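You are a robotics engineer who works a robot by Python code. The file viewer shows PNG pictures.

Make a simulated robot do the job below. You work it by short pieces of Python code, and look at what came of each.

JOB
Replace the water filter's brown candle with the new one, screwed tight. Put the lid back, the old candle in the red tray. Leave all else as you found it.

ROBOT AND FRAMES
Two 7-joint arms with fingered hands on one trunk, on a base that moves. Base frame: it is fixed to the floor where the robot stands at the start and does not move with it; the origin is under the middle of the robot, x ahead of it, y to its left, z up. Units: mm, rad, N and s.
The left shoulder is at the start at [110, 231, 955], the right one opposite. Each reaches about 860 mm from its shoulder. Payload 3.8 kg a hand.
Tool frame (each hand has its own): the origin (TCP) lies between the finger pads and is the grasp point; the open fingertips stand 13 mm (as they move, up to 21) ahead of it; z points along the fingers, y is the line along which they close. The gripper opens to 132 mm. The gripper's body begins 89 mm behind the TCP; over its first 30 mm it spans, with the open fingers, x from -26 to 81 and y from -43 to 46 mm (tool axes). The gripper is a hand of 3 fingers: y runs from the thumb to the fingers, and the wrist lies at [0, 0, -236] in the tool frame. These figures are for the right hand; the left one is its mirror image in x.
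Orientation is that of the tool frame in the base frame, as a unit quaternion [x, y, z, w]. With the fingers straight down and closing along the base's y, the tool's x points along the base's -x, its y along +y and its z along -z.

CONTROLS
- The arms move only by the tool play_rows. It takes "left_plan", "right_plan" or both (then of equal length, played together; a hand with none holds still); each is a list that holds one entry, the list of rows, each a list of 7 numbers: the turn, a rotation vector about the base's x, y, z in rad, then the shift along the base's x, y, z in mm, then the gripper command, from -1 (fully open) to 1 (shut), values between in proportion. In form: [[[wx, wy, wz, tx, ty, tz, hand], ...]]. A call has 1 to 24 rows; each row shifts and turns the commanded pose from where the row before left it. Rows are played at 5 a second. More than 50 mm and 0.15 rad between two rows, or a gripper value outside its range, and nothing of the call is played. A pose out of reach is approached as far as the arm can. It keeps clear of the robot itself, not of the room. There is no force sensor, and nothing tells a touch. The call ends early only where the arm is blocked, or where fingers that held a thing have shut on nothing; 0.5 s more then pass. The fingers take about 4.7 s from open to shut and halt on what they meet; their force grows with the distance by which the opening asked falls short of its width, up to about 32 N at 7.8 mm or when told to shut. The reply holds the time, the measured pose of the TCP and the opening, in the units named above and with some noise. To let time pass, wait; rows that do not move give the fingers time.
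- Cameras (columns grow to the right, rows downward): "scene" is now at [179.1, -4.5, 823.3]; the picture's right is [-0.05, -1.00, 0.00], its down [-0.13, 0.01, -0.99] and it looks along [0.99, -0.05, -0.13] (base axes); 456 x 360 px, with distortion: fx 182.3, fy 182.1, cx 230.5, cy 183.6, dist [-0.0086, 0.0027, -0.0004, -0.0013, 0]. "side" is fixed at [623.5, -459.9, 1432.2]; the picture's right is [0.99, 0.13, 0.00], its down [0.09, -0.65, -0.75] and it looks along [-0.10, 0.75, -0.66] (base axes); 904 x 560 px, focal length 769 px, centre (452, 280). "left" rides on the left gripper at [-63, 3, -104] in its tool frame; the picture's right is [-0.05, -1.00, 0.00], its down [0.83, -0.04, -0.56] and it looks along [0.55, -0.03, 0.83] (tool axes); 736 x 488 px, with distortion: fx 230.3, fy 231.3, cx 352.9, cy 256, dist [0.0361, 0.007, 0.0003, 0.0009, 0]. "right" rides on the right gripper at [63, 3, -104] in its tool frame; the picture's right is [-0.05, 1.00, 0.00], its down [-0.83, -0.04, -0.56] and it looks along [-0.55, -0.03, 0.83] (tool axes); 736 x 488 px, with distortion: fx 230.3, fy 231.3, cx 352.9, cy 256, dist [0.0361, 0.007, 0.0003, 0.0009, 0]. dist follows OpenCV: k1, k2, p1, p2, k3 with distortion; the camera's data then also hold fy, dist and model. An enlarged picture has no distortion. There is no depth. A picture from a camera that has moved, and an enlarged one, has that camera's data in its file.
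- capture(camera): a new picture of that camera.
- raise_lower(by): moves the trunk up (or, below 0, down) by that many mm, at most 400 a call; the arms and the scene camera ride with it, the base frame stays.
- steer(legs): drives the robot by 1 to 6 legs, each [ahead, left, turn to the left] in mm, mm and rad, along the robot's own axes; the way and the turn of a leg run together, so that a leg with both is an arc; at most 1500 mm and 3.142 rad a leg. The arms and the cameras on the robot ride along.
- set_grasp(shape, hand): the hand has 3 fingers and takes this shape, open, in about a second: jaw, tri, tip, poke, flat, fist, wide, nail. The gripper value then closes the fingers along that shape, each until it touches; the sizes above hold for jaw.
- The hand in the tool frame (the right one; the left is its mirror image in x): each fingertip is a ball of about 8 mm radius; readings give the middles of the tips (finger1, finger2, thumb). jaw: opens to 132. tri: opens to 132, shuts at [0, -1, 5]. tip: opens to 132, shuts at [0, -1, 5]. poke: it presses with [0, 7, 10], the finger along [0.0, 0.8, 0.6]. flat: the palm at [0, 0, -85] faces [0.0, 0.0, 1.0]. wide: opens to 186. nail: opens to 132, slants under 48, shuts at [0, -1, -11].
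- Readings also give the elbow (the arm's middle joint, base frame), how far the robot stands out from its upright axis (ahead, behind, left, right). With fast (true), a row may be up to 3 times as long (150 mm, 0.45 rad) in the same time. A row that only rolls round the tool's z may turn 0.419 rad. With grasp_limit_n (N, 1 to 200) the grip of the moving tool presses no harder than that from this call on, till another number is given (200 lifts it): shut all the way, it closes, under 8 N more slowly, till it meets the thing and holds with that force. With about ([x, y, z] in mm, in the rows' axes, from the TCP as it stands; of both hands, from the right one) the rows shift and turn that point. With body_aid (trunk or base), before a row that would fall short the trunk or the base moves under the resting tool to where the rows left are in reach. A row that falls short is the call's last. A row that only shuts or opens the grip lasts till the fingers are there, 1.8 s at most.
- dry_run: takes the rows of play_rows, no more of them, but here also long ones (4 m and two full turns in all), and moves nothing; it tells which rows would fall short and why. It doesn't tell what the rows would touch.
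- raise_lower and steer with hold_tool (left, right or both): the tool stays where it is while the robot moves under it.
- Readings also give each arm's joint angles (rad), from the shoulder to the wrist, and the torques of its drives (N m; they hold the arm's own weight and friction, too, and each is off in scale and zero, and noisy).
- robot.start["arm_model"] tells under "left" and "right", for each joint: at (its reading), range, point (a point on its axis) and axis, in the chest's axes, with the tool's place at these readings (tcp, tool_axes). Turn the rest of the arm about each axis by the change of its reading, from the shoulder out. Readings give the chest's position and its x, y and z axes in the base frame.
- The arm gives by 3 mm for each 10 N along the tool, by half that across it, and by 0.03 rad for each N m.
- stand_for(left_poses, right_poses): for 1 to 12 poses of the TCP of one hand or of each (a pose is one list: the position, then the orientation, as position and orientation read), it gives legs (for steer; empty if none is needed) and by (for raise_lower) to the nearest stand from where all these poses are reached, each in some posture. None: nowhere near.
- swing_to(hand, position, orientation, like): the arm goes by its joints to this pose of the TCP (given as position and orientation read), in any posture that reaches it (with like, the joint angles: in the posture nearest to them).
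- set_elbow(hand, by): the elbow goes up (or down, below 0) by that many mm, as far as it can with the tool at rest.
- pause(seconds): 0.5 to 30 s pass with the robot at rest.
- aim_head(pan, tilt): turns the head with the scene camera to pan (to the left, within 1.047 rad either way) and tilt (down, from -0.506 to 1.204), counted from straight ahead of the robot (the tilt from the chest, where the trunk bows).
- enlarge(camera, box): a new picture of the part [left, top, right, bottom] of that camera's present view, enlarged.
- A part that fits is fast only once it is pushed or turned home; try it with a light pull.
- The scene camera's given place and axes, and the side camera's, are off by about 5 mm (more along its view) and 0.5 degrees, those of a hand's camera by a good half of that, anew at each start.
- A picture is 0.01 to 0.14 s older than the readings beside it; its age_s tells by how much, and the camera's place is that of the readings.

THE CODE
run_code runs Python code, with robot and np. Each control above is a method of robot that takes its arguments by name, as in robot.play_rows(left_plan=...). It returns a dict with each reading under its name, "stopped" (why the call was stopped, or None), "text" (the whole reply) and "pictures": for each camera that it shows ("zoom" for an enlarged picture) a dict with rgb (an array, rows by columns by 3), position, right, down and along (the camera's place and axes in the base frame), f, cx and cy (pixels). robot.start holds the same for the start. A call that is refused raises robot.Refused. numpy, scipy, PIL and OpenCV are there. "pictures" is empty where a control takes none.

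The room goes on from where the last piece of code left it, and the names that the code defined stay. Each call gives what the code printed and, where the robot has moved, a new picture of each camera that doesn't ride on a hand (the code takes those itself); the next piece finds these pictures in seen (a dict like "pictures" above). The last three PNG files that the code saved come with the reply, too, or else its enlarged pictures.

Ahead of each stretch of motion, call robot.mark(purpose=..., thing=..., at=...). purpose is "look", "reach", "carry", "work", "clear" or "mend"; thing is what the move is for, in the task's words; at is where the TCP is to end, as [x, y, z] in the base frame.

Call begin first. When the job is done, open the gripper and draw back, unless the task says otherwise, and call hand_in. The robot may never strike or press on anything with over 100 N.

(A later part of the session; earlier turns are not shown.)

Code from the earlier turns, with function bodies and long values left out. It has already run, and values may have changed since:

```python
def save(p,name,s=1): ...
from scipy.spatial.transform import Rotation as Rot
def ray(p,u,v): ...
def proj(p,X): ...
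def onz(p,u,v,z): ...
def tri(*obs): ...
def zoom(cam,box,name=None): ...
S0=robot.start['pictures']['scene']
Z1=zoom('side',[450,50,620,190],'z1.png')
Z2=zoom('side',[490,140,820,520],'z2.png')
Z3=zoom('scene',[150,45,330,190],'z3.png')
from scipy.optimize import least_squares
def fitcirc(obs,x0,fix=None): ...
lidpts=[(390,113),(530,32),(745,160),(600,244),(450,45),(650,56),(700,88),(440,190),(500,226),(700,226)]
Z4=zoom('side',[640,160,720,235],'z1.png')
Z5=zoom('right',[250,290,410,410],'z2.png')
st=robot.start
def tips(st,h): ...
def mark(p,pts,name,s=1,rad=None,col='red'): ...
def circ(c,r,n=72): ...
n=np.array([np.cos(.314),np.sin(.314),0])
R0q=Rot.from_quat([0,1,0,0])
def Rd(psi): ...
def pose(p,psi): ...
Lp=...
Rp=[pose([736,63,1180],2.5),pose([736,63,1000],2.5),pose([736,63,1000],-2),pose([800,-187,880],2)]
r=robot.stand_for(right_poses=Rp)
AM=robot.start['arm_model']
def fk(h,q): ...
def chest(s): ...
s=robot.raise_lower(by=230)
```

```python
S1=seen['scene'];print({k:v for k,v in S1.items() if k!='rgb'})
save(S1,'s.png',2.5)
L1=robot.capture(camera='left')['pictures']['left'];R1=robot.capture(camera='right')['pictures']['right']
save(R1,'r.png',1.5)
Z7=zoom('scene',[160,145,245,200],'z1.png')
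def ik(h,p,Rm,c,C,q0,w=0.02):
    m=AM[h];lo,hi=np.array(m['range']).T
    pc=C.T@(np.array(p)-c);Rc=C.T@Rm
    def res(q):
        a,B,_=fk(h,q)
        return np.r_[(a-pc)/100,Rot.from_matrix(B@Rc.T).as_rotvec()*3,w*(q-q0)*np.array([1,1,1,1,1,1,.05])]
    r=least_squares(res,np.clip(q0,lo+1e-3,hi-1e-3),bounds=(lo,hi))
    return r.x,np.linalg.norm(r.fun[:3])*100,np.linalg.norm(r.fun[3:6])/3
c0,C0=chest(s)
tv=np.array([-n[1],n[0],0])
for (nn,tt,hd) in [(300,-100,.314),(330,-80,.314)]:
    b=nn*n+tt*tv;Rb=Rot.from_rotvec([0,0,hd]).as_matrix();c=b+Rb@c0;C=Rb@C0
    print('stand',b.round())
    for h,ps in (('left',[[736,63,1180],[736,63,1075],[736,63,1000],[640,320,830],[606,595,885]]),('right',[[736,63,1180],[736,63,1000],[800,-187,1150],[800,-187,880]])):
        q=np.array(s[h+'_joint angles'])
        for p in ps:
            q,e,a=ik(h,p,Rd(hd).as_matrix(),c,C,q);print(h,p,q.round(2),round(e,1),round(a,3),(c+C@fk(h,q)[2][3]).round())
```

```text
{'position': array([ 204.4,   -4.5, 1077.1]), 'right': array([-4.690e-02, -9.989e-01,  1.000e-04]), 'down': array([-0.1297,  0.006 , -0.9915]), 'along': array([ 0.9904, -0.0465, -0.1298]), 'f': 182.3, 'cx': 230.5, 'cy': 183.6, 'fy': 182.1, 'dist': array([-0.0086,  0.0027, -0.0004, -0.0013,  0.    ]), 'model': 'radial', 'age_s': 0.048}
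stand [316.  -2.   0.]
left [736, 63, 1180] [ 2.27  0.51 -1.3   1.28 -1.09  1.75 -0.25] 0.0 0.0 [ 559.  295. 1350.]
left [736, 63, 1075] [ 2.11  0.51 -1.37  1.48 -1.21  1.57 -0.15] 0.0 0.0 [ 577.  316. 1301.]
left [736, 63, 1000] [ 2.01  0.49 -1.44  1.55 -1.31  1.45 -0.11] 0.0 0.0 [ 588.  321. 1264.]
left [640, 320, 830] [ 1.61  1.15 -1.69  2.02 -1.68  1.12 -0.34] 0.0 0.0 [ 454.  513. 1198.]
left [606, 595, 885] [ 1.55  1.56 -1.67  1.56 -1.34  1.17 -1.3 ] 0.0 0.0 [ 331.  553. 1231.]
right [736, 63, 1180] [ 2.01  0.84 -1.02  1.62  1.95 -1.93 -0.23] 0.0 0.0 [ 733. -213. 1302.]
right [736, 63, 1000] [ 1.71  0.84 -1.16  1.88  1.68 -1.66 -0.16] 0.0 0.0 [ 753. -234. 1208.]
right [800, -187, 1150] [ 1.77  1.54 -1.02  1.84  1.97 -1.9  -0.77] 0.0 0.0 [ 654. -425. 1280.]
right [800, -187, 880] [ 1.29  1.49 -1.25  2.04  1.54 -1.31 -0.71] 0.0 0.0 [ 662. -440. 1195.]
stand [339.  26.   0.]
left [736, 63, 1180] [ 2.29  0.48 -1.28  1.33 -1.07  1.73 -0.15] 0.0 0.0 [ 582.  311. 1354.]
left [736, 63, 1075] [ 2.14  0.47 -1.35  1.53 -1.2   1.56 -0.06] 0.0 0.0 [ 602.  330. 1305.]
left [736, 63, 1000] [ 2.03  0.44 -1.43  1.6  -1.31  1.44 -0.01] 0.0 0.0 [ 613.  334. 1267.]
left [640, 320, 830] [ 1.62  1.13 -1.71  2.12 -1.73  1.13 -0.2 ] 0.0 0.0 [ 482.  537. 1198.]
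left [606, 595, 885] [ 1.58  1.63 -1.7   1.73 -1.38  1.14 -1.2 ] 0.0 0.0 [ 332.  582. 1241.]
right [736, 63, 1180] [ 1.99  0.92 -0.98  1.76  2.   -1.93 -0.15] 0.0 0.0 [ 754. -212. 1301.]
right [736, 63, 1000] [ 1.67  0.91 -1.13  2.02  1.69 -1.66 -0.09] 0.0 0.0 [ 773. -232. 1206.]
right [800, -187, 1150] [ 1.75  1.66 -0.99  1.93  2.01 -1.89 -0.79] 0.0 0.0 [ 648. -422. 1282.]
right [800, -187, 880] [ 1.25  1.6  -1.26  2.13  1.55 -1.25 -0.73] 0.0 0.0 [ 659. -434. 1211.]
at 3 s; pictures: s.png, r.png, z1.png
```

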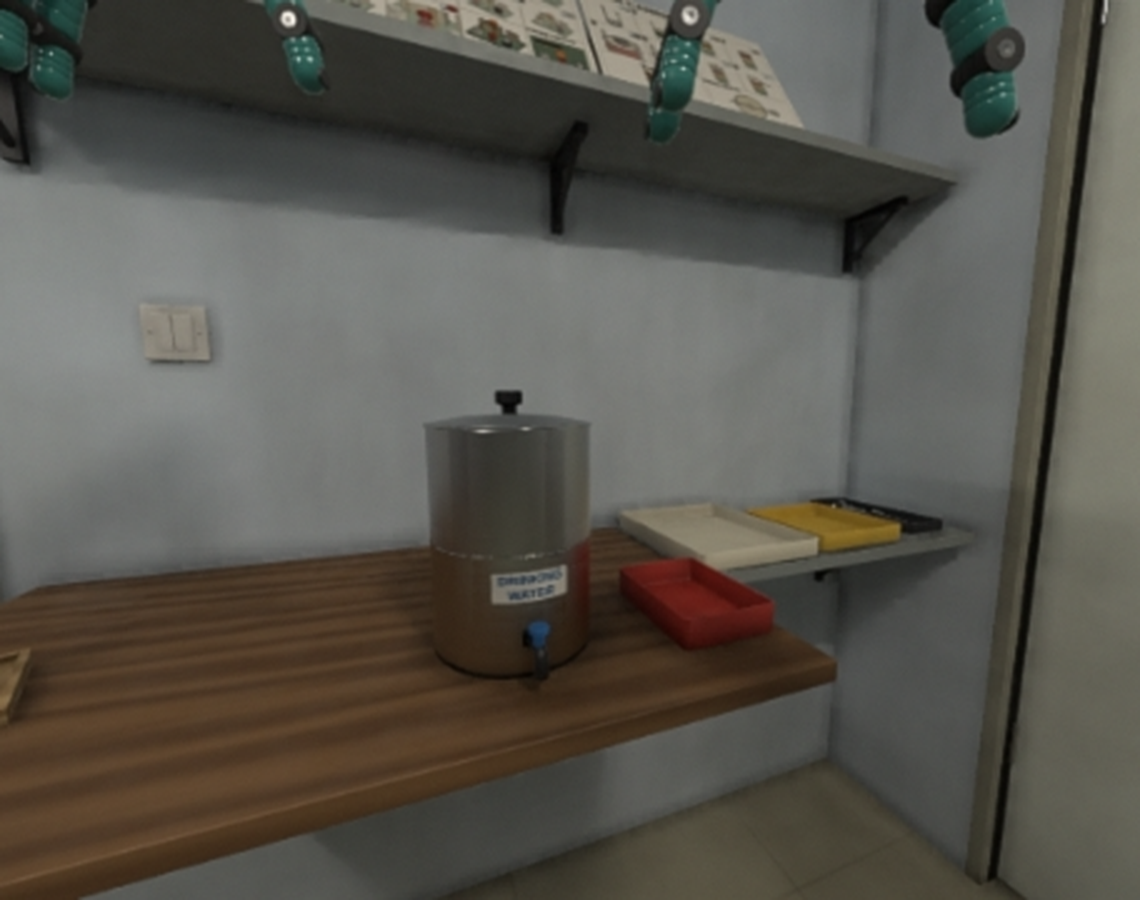

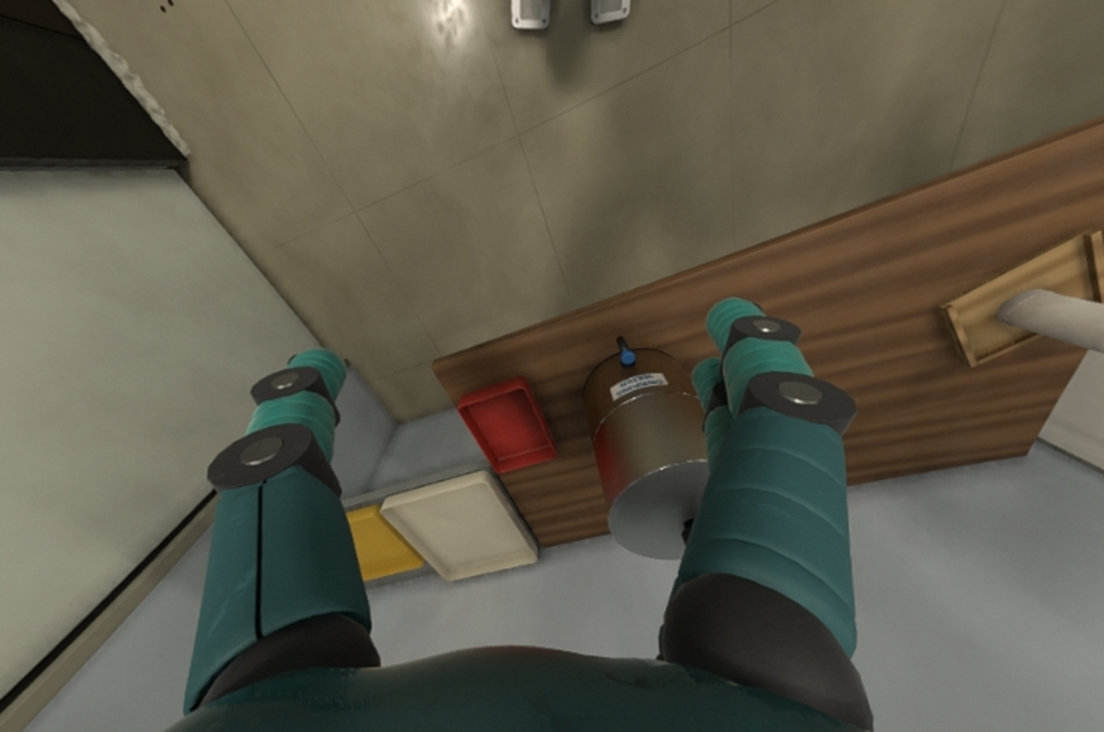

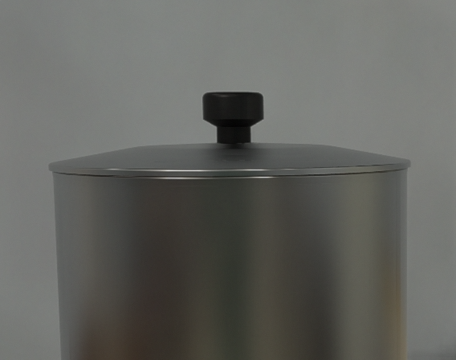

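```python
print(tri((Z7,233,92),(Z4,460,213)))
print(tri((S0,847/2.5,120/2.5),(S1,846/2.5,220/2.5)),tri((S0,556/2.5,107/2.5),(S1,557/2.5,234/2.5)))
for z in (1500,1545):
  for u,v in [(955,183),(620,97),(340,26)]:
    X=onz(S1,u/2.5,v/2.5,z);print(X.round(),(X@n).round())
for v in (92,120,127,144,163):
    o,r=ray(Z7,233,v);print(v,o+r*(736-o[0])/r[0])
print(tri((Z1,436,366),(R1,1018/1.5,311/1.5)))
o,r=ray(Z1,452,104);print(o+r*(595-o[1])/r[1])
```

```text
(array([ 733.38430758,   50.12338628, 1090.54174595]), [3.8326145614913334, 3.8326145614914684])
(array([1410.63182483, -759.57462558, 1537.50510122]), [0.3188337127342216, 0.3188337127340124]) (array([1180.9004646 ,  -11.37716395, 1410.60320397]), [0.08870874608853996, 0.08870874608854251])
[1120. -794. 1500.] 820.0
[ 901.  -99. 1500.] 826.0
[ 794.  237. 1500.] 828.0
[1218. -878. 1545.] 887.0
[ 975. -109. 1545.] 893.0
[ 857.  263. 1545.] 896.0
92 [ 736.           48.20706044 1087.42529792]
120 [ 736.           48.49041041 1072.56658952]
127 [ 736.           48.56157278 1068.83487603]
144 [ 736.           48.73494039 1059.74357874]
163 [ 736.           48.92962256 1049.53455834]
(array([605.82399411, 561.94358247, 816.88483764]), [3.88541658897398, 3.885416588974029])
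[604.8933186  595.         911.92153354]
at 3 s; pictures: none, as the robot has not moved
```

```python
D1=seen['side']
for u,v in [(51,280),(35,350),(80,380),(120,460),(172,490)]:
    o,r=ray(D1,u,v);print((u,v),[(o+r*(y-o[1])/r[1]).round() for y in (-80,0,80)])
save(L1,'l.png',1.5)
```

```text
(51, 280) [array([ 277.,  -80., 1061.]), array([204.,   0., 983.]), array([131.,  80., 905.])]
(35, 350) [array([234., -80., 981.]), array([152.,   0., 887.]), array([ 70.,  80., 792.])]
(80, 380) [array([261., -80., 949.]), array([185.,   0., 848.]), array([109.,  80., 746.])]
(120, 460) [array([263., -80., 839.]), array([187.,   0., 714.]), array([111.,  80., 589.])]
(172, 490) [array([303., -80., 798.]), array([236.,   0., 665.]), array([168.,  80., 531.])]
at 3 s; pictures: l.png
```

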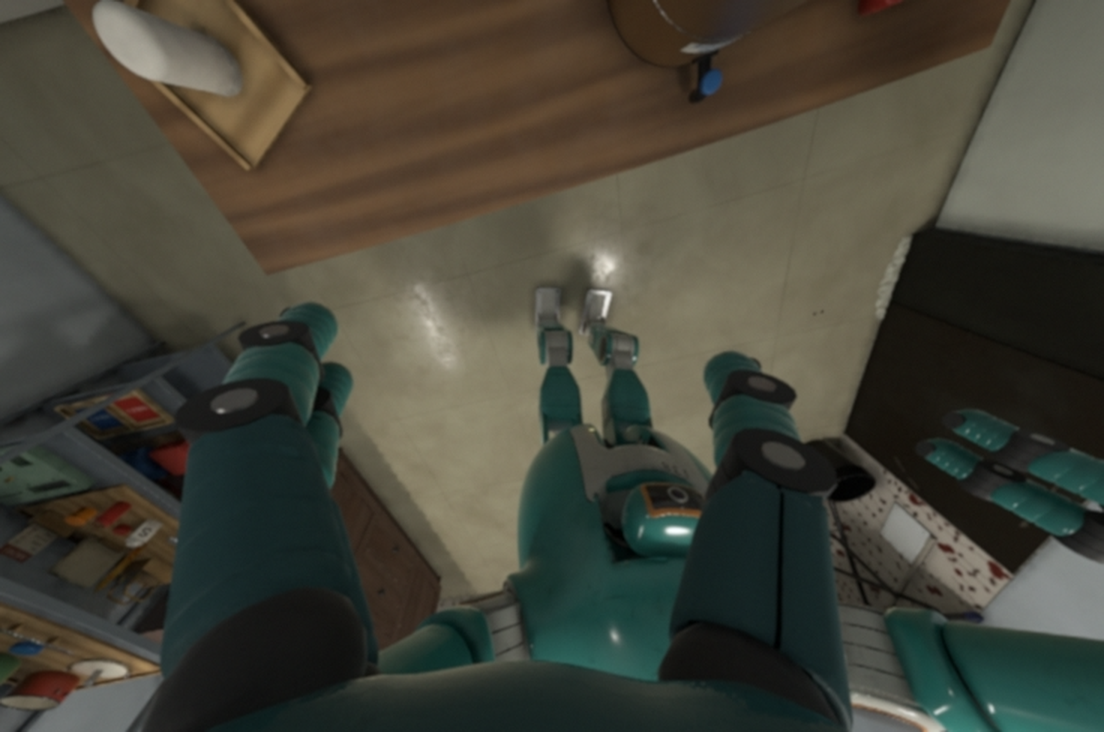

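```python
ZL1=zoom('left',[40,0,220,120]);
cur=s
G={'left':-1.0,'right':-1.0}
def gv(w): return float(np.clip(1-w/66.,-1,1))
def P(h): return np.array(cur[h+'_position'],float)
def Q(h): return Rot.from_quat(cur[h+'_orientation'])
def psi_of(R): 
    v=(R*R0q.inv()).apply([1,0,0]);return np.arctan2(v[1],v[0])
def brief(r):
    print('stopped',r['stopped'],'t',r['clock'])
    for h in ('left','right'):
        R=Rot.from_quat(r[h+'_orientation'])
        print(h,r[h+'_position'],'psi %.3f'%psi_of(R),'z',R.apply([0,0,1]).round(3),'w',r[h+'_width'],'q',r[h+'_joint angles'],'tau',r[h+'_joint torques'])
def ease(N,k=2):
    v=np.array([min(1,(i+1)/(k+1),(N-i)/(k+1)) for i in range(N)]);return np.r_[0,np.cumsum(v)/v.sum()]
def curve(pts,rad=50):
    pts=[np.array(p,float) for p in pts];out=[pts[0]]
    for a,b,c in zip(pts,pts[1:],pts[2:]):
        r1=min(rad,np.linalg.norm(a-b)/2);r2=min(rad,np.linalg.norm(c-b)/2)
        A=b+(a-b)/np.linalg.norm(a-b)*r1;B=b+(c-b)/np.linalg.norm(c-b)*r2
        out+=[(1-t)**2*A+2*t*(1-t)*b+t*t*B for t in np.linspace(0,1,12)]
    out.append(pts[-1]);out=np.array(out)
    d=np.r_[0,np.cumsum(np.linalg.norm(np.diff(out,axis=0),axis=1)+1e-9)]
    return out,d
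def rows(h,pts,N,dpsi=0.,g=None,rad=50,k=2,rotspan=(0,1),rv=None,start=None):
    out,d=curve([P(h) if start is None else start]+list(pts),rad);e=ease(N,k)
    X=np.stack([np.interp(e*d[-1],d,out[:,i]) for i in range(3)],1)
    f=np.clip((e-rotspan[0])/(rotspan[1]-rotspan[0]),0,1)
    rv=np.array([0,0,dpsi]) if rv is None else np.array(rv)
    g=G[h] if g is None else g
    return [[float(x) for x in np.r_[rv*(f[i+1]-f[i]),X[i+1]-X[i],g]] for i in range(N)]
def play(left=None,right=None,quiet=False,**kw):
    global cur
    N=len(left or right)
    for pl in (left,right):
        if pl:
            a=np.array(pl);assert len(pl)==N
            assert np.linalg.norm(a[:,3:6],axis=1).max()<=50,np.linalg.norm(a[:,3:6],axis=1).max()
    for i in range(0,N,24):
        a={}
        if left:a['left_plan']=[left[i:i+24]]
        if right:a['right_plan']=[right[i:i+24]]
        cur=robot.play_rows(**a,**kw)
        if left:G['left']=left[i:i+24][-1][6]
        if right:G['right']=right[i:i+24][-1][6]
        if cur['stopped']: print(cur['text']);break
    if not quiet: brief(cur)
    return cur
def cap(c): return robot.capture(camera=c)['pictures'][c]
robot.mark(purpose='reach',thing='lid of the water filter',at=[718,100,1170])
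play(left=rows('left',[[428,-40,1170]],9,g=gv(75)),right=rows('right',[[400,-330,1180]],9))
if not cur['stopped']:
    b=290*n-100*tv;th=0.317
    V=np.array([[np.sin(th),-(1-np.cos(th))],[1-np.cos(th),np.sin(th)]])/th
    al=np.linalg.solve(V,b[:2]-np.array([0.7,1.4]))
    cur=robot.steer(legs=[[float(al[0]),float(al[1]),th]]);print(cur['text'])
    L2=cap('left');R2=cap('right');save(L2,'l.png',1.5);save(R2,'r.png',1.5)
```

```text
stopped None t 5.5
left [430.1, -41.0, 1170.8] psi 0.002 z [ 0.  0. -1.] w 74.6 q [2.347, 0.604, -1.503, 1.349, -0.963, 1.627, -0.333] tau [13.71, 5.76, 5.32, -3.13, -0.02, -0.05, 0.07]
right [397.2, -331.0, 1181.1] psi 0.000 z [ 0.     0.002 -1.   ] w 131.8 q [2.014, 1.567, -1.241, 1.789, 2.032, -1.902, -0.812] tau [12.12, -0.05, 5.34, -0.94, 0.02, -0.34, -0.16]
clock: 7.9
left_position: [721.9, 88.8, 1170.4]
left_orientation: [-0.159, 0.987, -0.001, -0.001]
left_width: 74.6
left_shape: jaw
left_fingertips: [[-12.3, 44.7, 4.5], [12.7, 45.2, 5.3], [0.1, -45.7, 3.9]]
left_joint angles: [2.347, 0.606, -1.503, 1.351, -0.963, 1.627, -0.335]
left_joint torques: [15.07, 5.55, 5.26, -3.35, 0.09, 0.12, 0.04]
left_elbow: [523.8, 310.6, 1373.9]
right_position: [783.9, -198.8, 1181.4]
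right_orientation: [-0.159, 0.987, 0.0, -0.001]
right_width: 131.8
right_shape: jaw
right_fingertips: [[11.8, 74.1, 5.2], [-11.8, 74.0, 5.1], [0.0, -75.4, 4.0]]
right_joint angles: [2.016, 1.566, -1.241, 1.789, 2.032, -1.904, -0.81]
right_joint torques: [13.47, 0.59, 5.6, -1.07, 0.21, -0.36, -0.11]
right_elbow: [627.1, -429.4, 1308.9]
trunk travel left (down, up): [-463.0, 19.0]
robot x, y, heading: [298.2, -6.2, 0.316]
stands out: [517.0, 280.0, 308.0, 574.0]
chest position: [302.1, -8.3, 1167.1]
chest axes: [[0.9285, 0.3057, -0.2106], [-0.3127, 0.9499, 0.0001], [0.2001, 0.0657, 0.9776]]
head pan, tilt: [-0.047, 0.129]
at 8 s; pictures: scene, side, l.png, r.png
```

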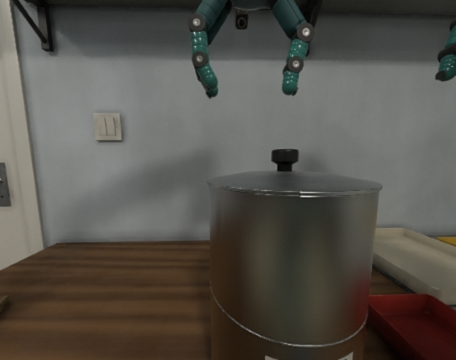

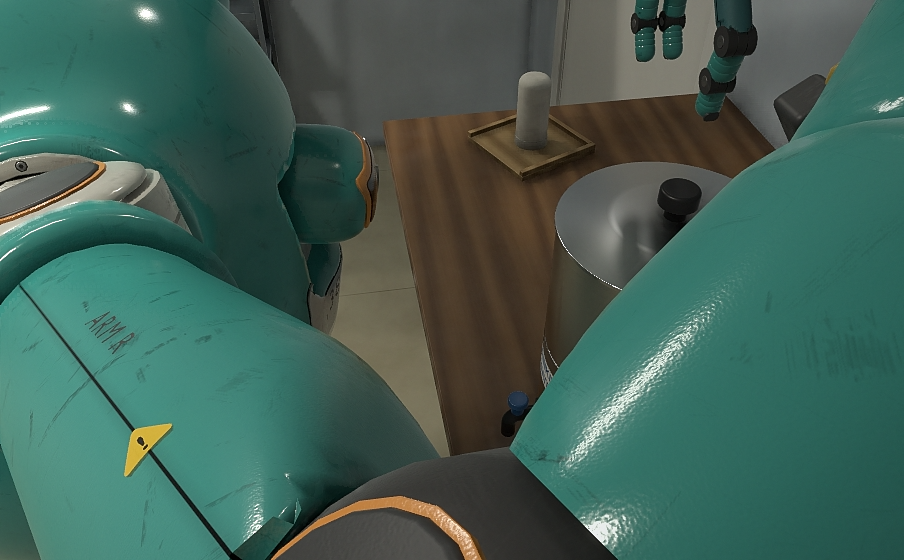

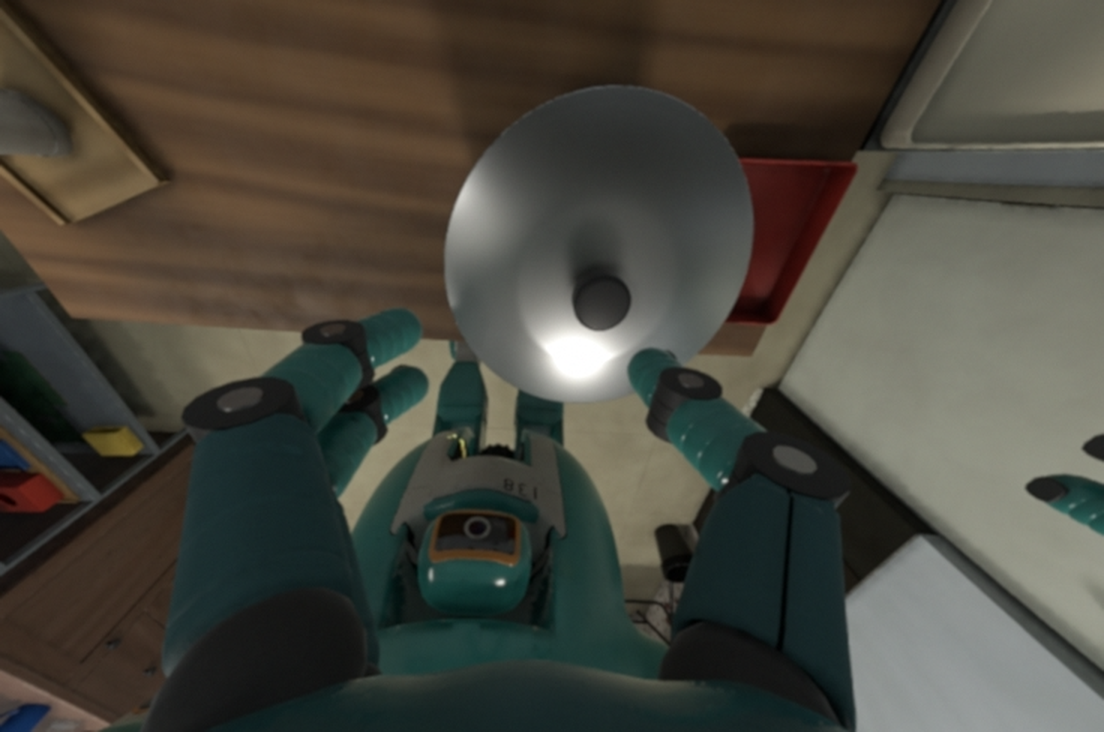

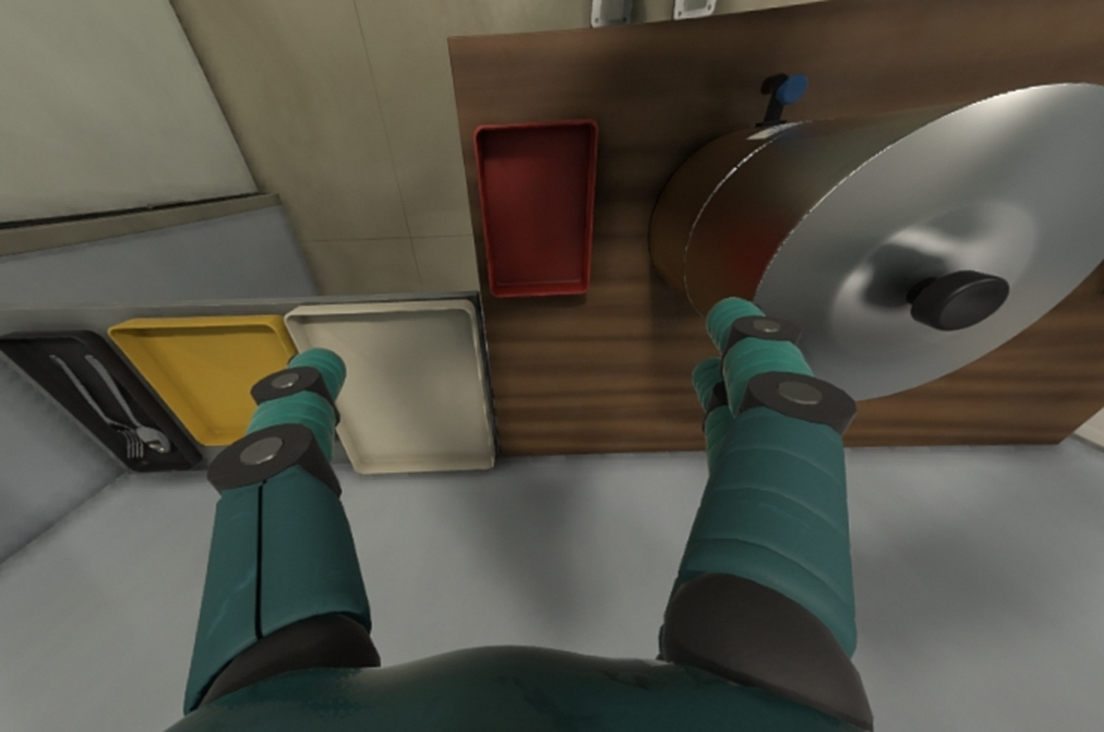

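```python
A1=zoom('left',[280,45,520,280],'z1.png');A2=zoom('right',[590,160,700,240],'z2.png');A3=zoom('scene',[180,60,330,200]);save(A3,'z3.png',2)
S2=seen['scene']
```

```text
at 8 s; pictures: z1.png, z2.png, z3.png
```

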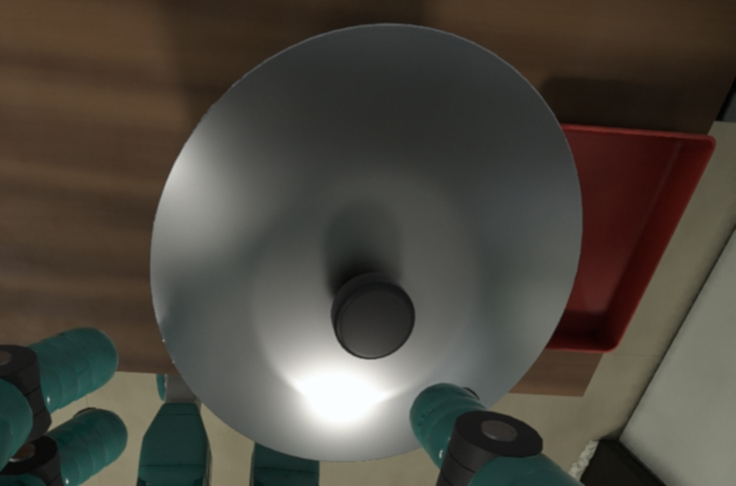

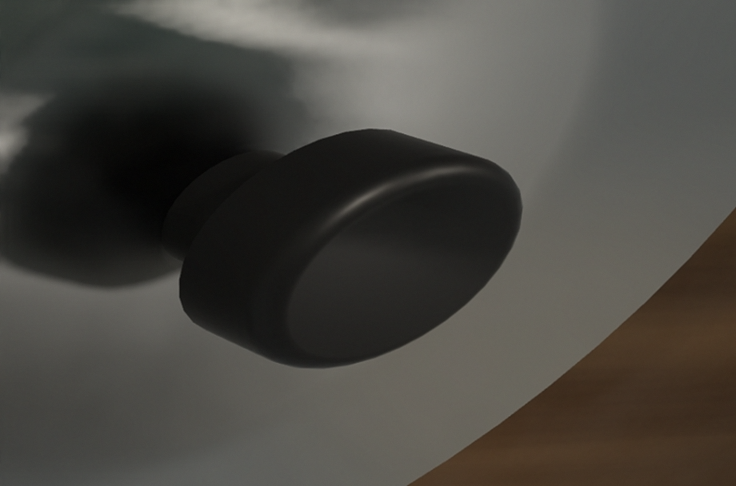

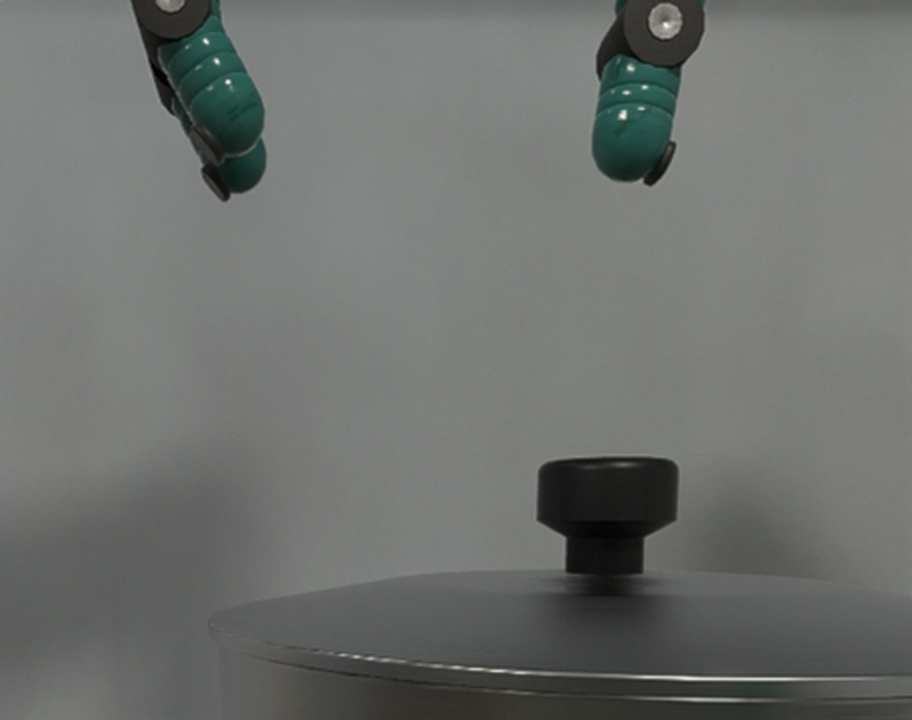

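```python
print(tri((A1,376,321),(A2,398,268)))
print(tri((A1,376,321),(A2,398,268),(A3,304,229)))
print(tri((A1,376,321),(A3,304,229)))
print(tri((A1,376,321),(Z4,460,213)))
lp=[(390,23),(582,220),(151,265),(340,461),(243,78),(520,74),(548,343),(185,385),(567,143)]
for z in (1044,1048,1052): print(fitcirc([(A1,lp)],[736,55,1048,96],{2:z}))
rp=[(u/1.5,v/1.5) for u,v in [(765,270),(820,200),(900,140),(1000,95),(1075,83),(1050,315),(960,368),(880,397)]]
print(fitcirc([(A1,lp),(R2,rp)],[736,55,1048,96]))
mark(A3,tips(cur,'left'),'z3.png',2,rad=8);mark(L2,tips(cur,'left'),'l.png',2,rad=8);mark(R2,tips(cur,'right'),'r.png',2,rad=8)
```

```text
(array([ 731.55546198,   47.86443559, 1089.52076915]), [2.9255258549286145, 2.9255258549285097])
(array([ 731.61189726,   47.51883613, 1090.41168655]), [2.937913710827452, 3.0236507176736, 0.6908345821874357])
(array([ 728.81455663,   47.91570766, 1090.66831792]), [0.6637059667699664, 0.6637059667699666])
(array([ 731.42410314,   50.02572242, 1095.61017768]), [1.1983170525008182, 1.1983170525008018])
(array([ 725.0168346 ,   45.36633129, 1044.00000119,   99.08482898]), array([ 0.6, -0.1, -0.6, -0.7, -0.4, -0. ,  0.4,  1.1, -0.3,  0. ]))
(array([ 725.95559663,   46.52558432, 1048.00000118,   97.37129263]), array([ 0.6, -0.1, -0.6, -0.6, -0.4, -0. ,  0.4,  1.1, -0.3,  0. ]))
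(array([ 726.89436207,   47.68483836, 1052.00000116,   95.65775455]), array([ 0.5, -0.1, -0.6, -0.6, -0.4, -0. ,  0.4,  1.1, -0.3,  0. ]))
(array([ 731.20596947,   48.38597681, 1054.23602855,   92.68742921]), array([-2.1, -0.6,  2.5,  3.9, -0.7, -3. ,  2.1,  5.6, -2.2,  6.5,  3.8,
        1. , -1.6, -5.3,  1.9,  0.1,  2.8]))
at 8 s; pictures: z3.png, l.png, r.png
```

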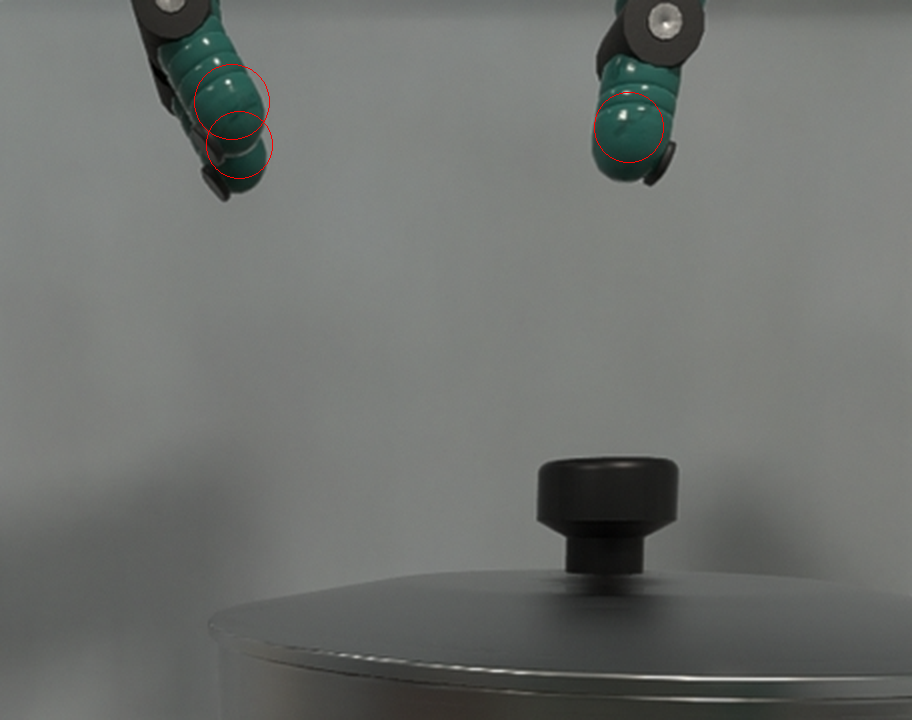

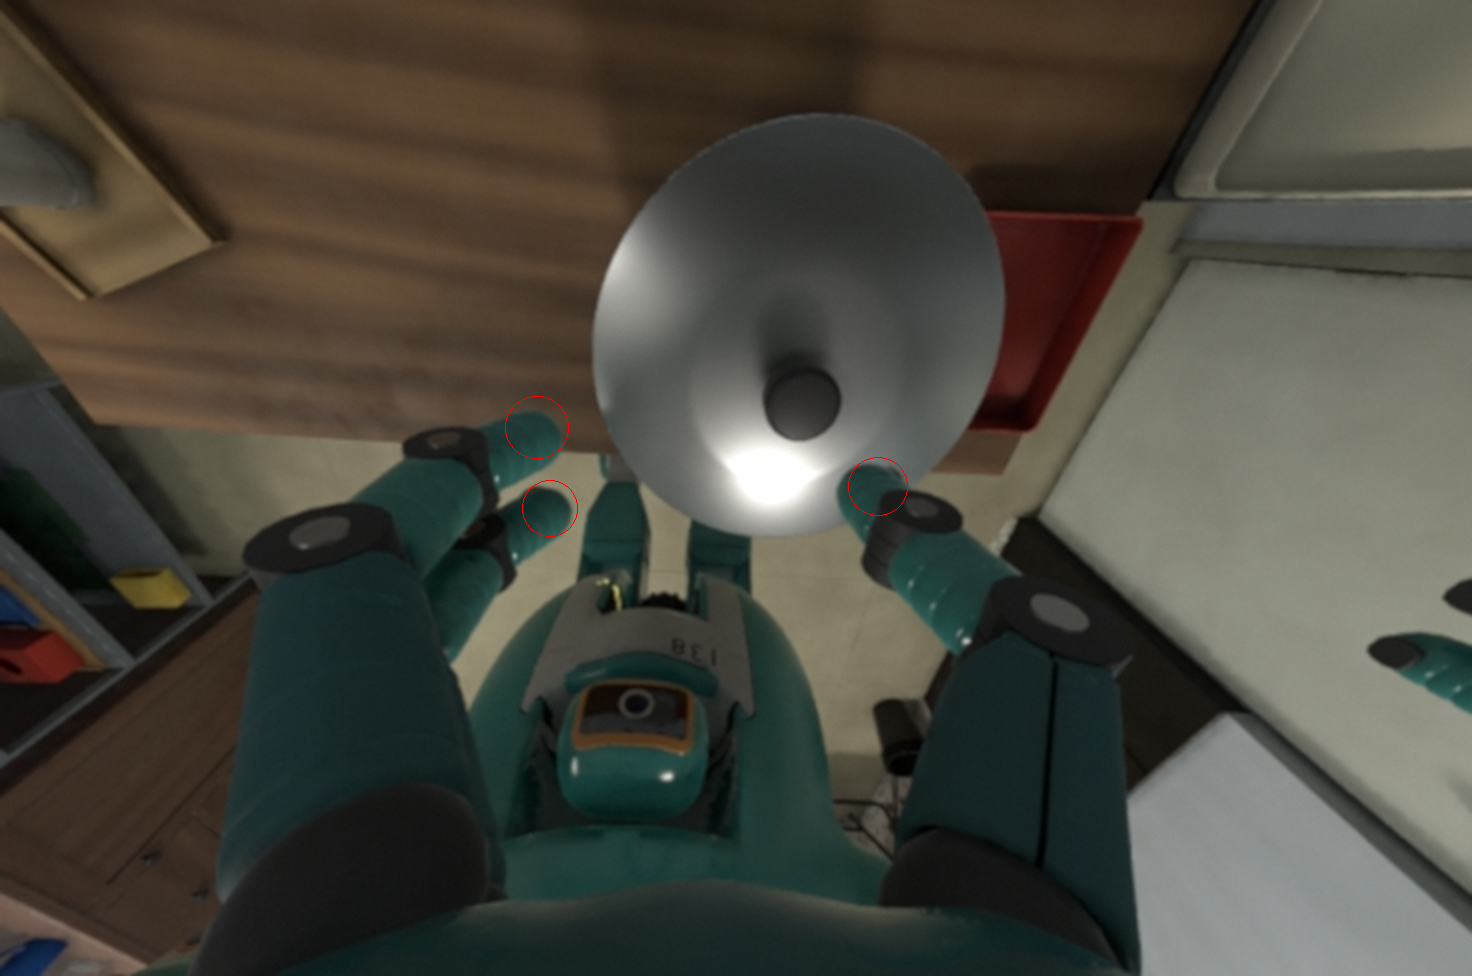

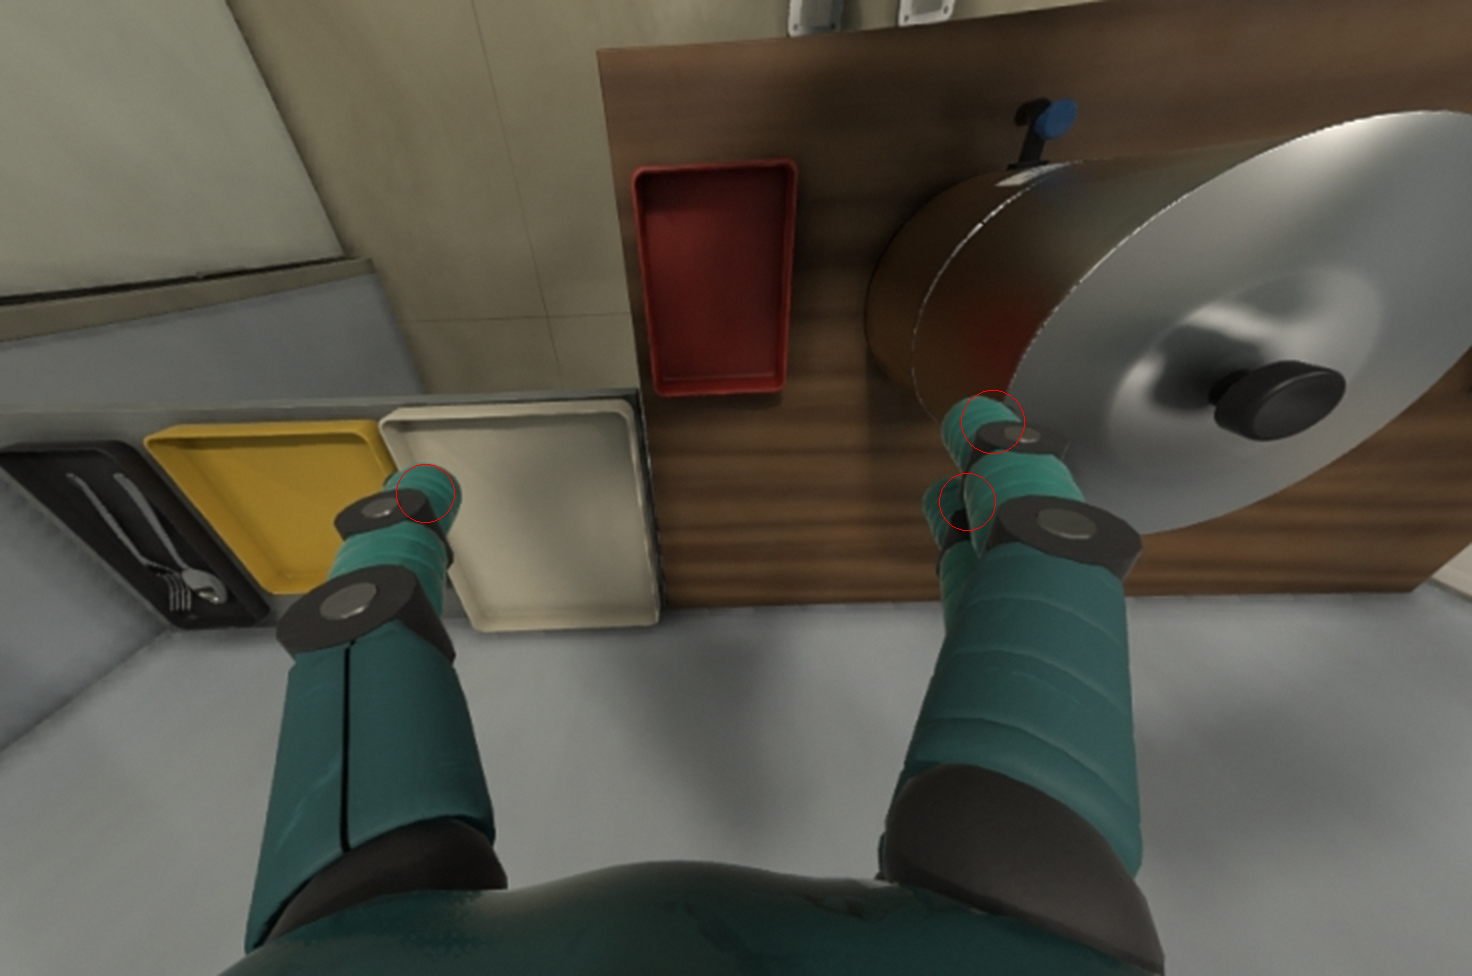

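```python
robot.mark(purpose='reach',thing='lid of the water filter',at=[730,47,1087])
play(left=rows('left',[[730,47,1125],[730,47,1087]],7,g=gv(55)))
A3=zoom('scene',[225,100,345,200]);mark(A3,tips(cur,'left'),'z3.png',2,rad=8)
A1=zoom('left',[260,170,460,310],'z1.png');A2=zoom('right',[560,130,730,280],'z2.png')
```

```text
stopped None t 9.8
left [729.2, 47.0, 1088.7] psi 0.319 z [ 0.    -0.002 -1.   ] w 55.0 q [2.255, 0.489, -1.543, 1.401, -1.047, 1.471, -0.241] tau [14.58, 5.95, 5.4, -3.31, 0.03, 0.04, 0.02]
right [782.5, -197.0, 1182.4] psi 0.319 z [ 0.  0. -1.] w 131.8 q [2.016, 1.566, -1.241, 1.789, 2.032, -1.904, -0.812] tau [12.28, 0.28, 5.27, -0.91, 0.13, -0.23, -0.15]
at 10 s; pictures: scene, side, z3.png, z1.png, z2.png
```

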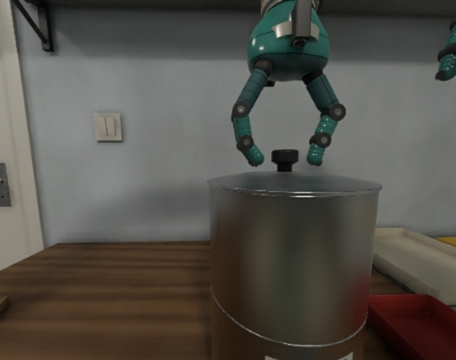

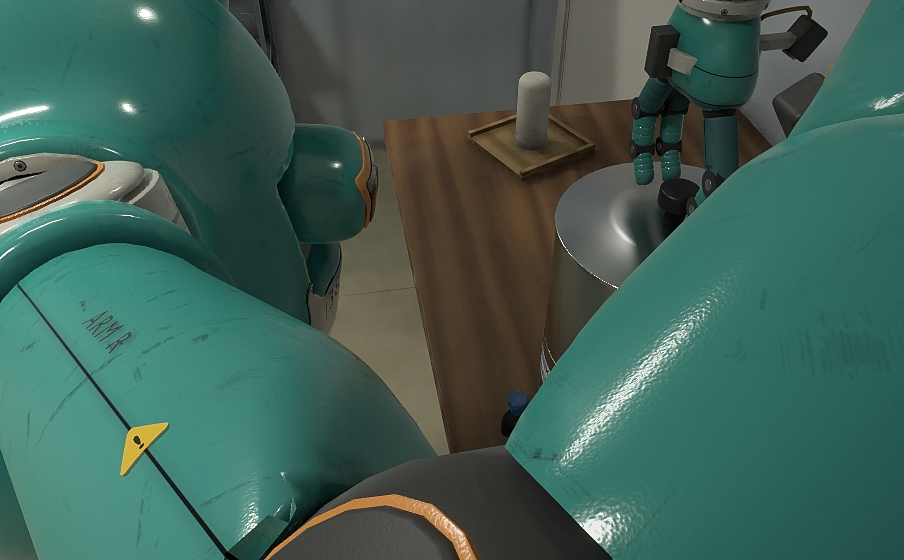

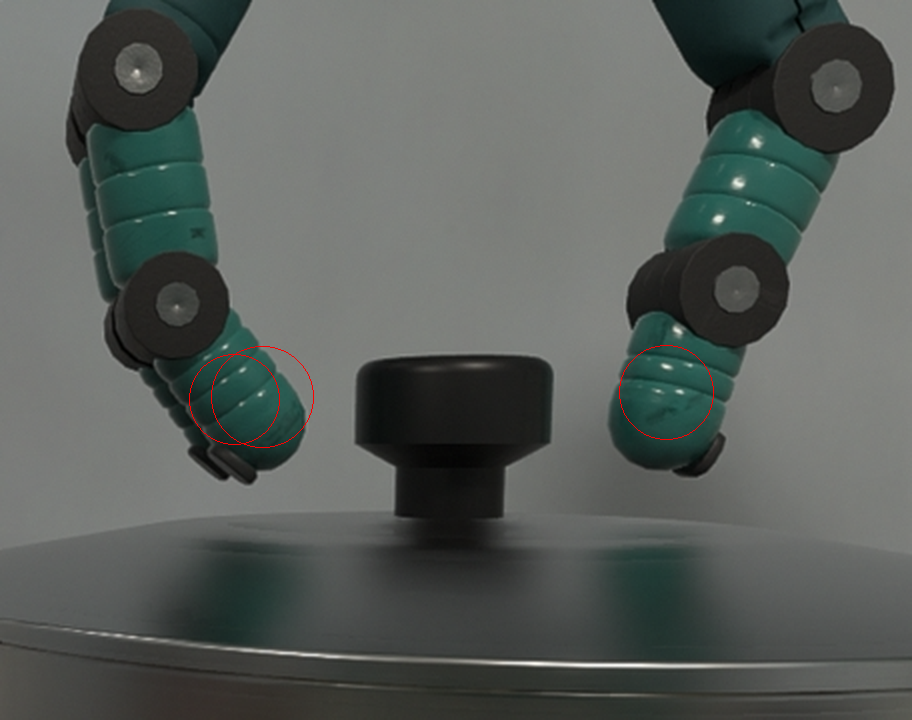

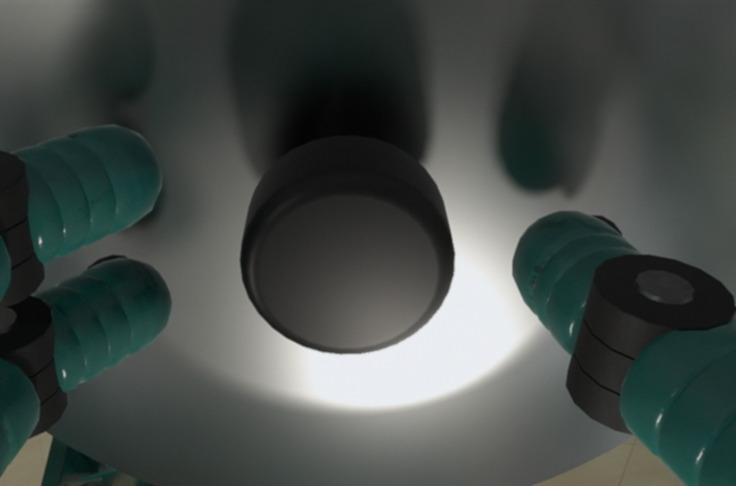

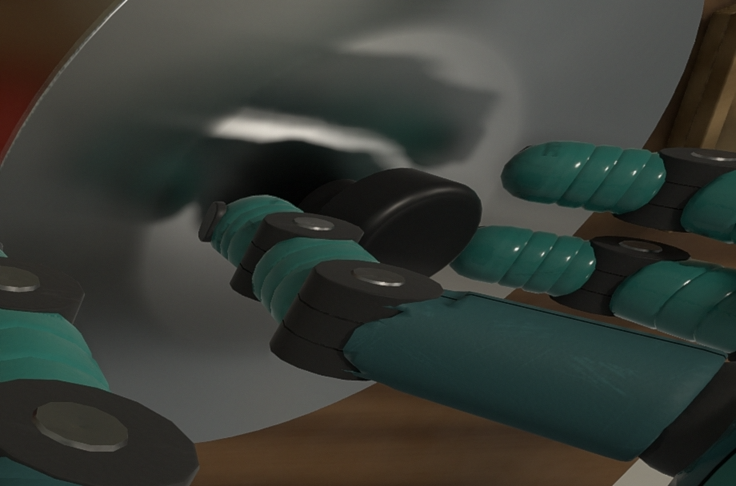

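```python
print([onz(A1,349,268,z).round(1) for z in (1091,1095)])
robot.mark(purpose='reach',thing='lid of the water filter',at=[729,47,1090])
play(left=[[0,0,0,0,0,1.5,gv(40)],[0,0,0,0,0,0,1]],grasp_limit_n=20)
print(cur['left_fingertips'])
lid_grip=P('left').copy();lid_q=Q('left')
A3=zoom('scene',[195,100,395,220]);save(A3,'z3.png',2)
A1g=zoom('left',[260,170,460,310],'z1.png')
robot.mark(purpose='carry',thing='lid of the water filter',at=[729,47,1125])
play(left=[[0,0,0,0,0,d,1] for d in (4,8,11,12)])
A4=zoom('scene',[195,100,395,220]);save(A4,'z2.png',2)
```

```text
[array([ 729.4,   48.7, 1091. ]), array([ 731.6,   49.6, 1095. ])]
stopped None t 12.0
left [730.0, 47.0, 1089.8] psi 0.319 z [ 0.    -0.002 -1.   ] w 24.6 q [2.257, 0.489, -1.541, 1.401, -1.045, 1.473, -0.241] tau [15.04, 6.05, 5.32, -3.45, -0.08, 0.1, 0.03]
right [782.5, -197.1, 1182.4] psi 0.319 z [ 0.  0. -1.] w 131.8 q [2.016, 1.566, -1.241, 1.789, 2.032, -1.904, -0.812] tau [12.58, 0.01, 5.37, -0.94, 0.13, -0.23, -0.14]
[[-12.0, 18.9, 4.7], [12.4, 15.1, 5.0], [-0.3, -22.3, 3.8]]
stopped None t 13.2
left [730.1, 47.4, 1124.7] psi 0.319 z [ 0.    -0.002 -1.   ] w 23.0 q [2.299, 0.489, -1.51, 1.339, -1.012, 1.545, -0.269] tau [15.32, 7.1, 5.82, -3.64, 0.04, 0.08, -0.02]
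right [782.5, -197.2, 1182.5] psi 0.319 z [ 0.  0. -1.] w 131.8 q [2.016, 1.566, -1.241, 1.789, 2.032, -1.904, -0.812] tau [11.91, -0.27, 5.1, -1.04, 0.12, -0.18, -0.15]
at 13 s; pictures: scene, side, z3.png, z1.png, z2.png
```

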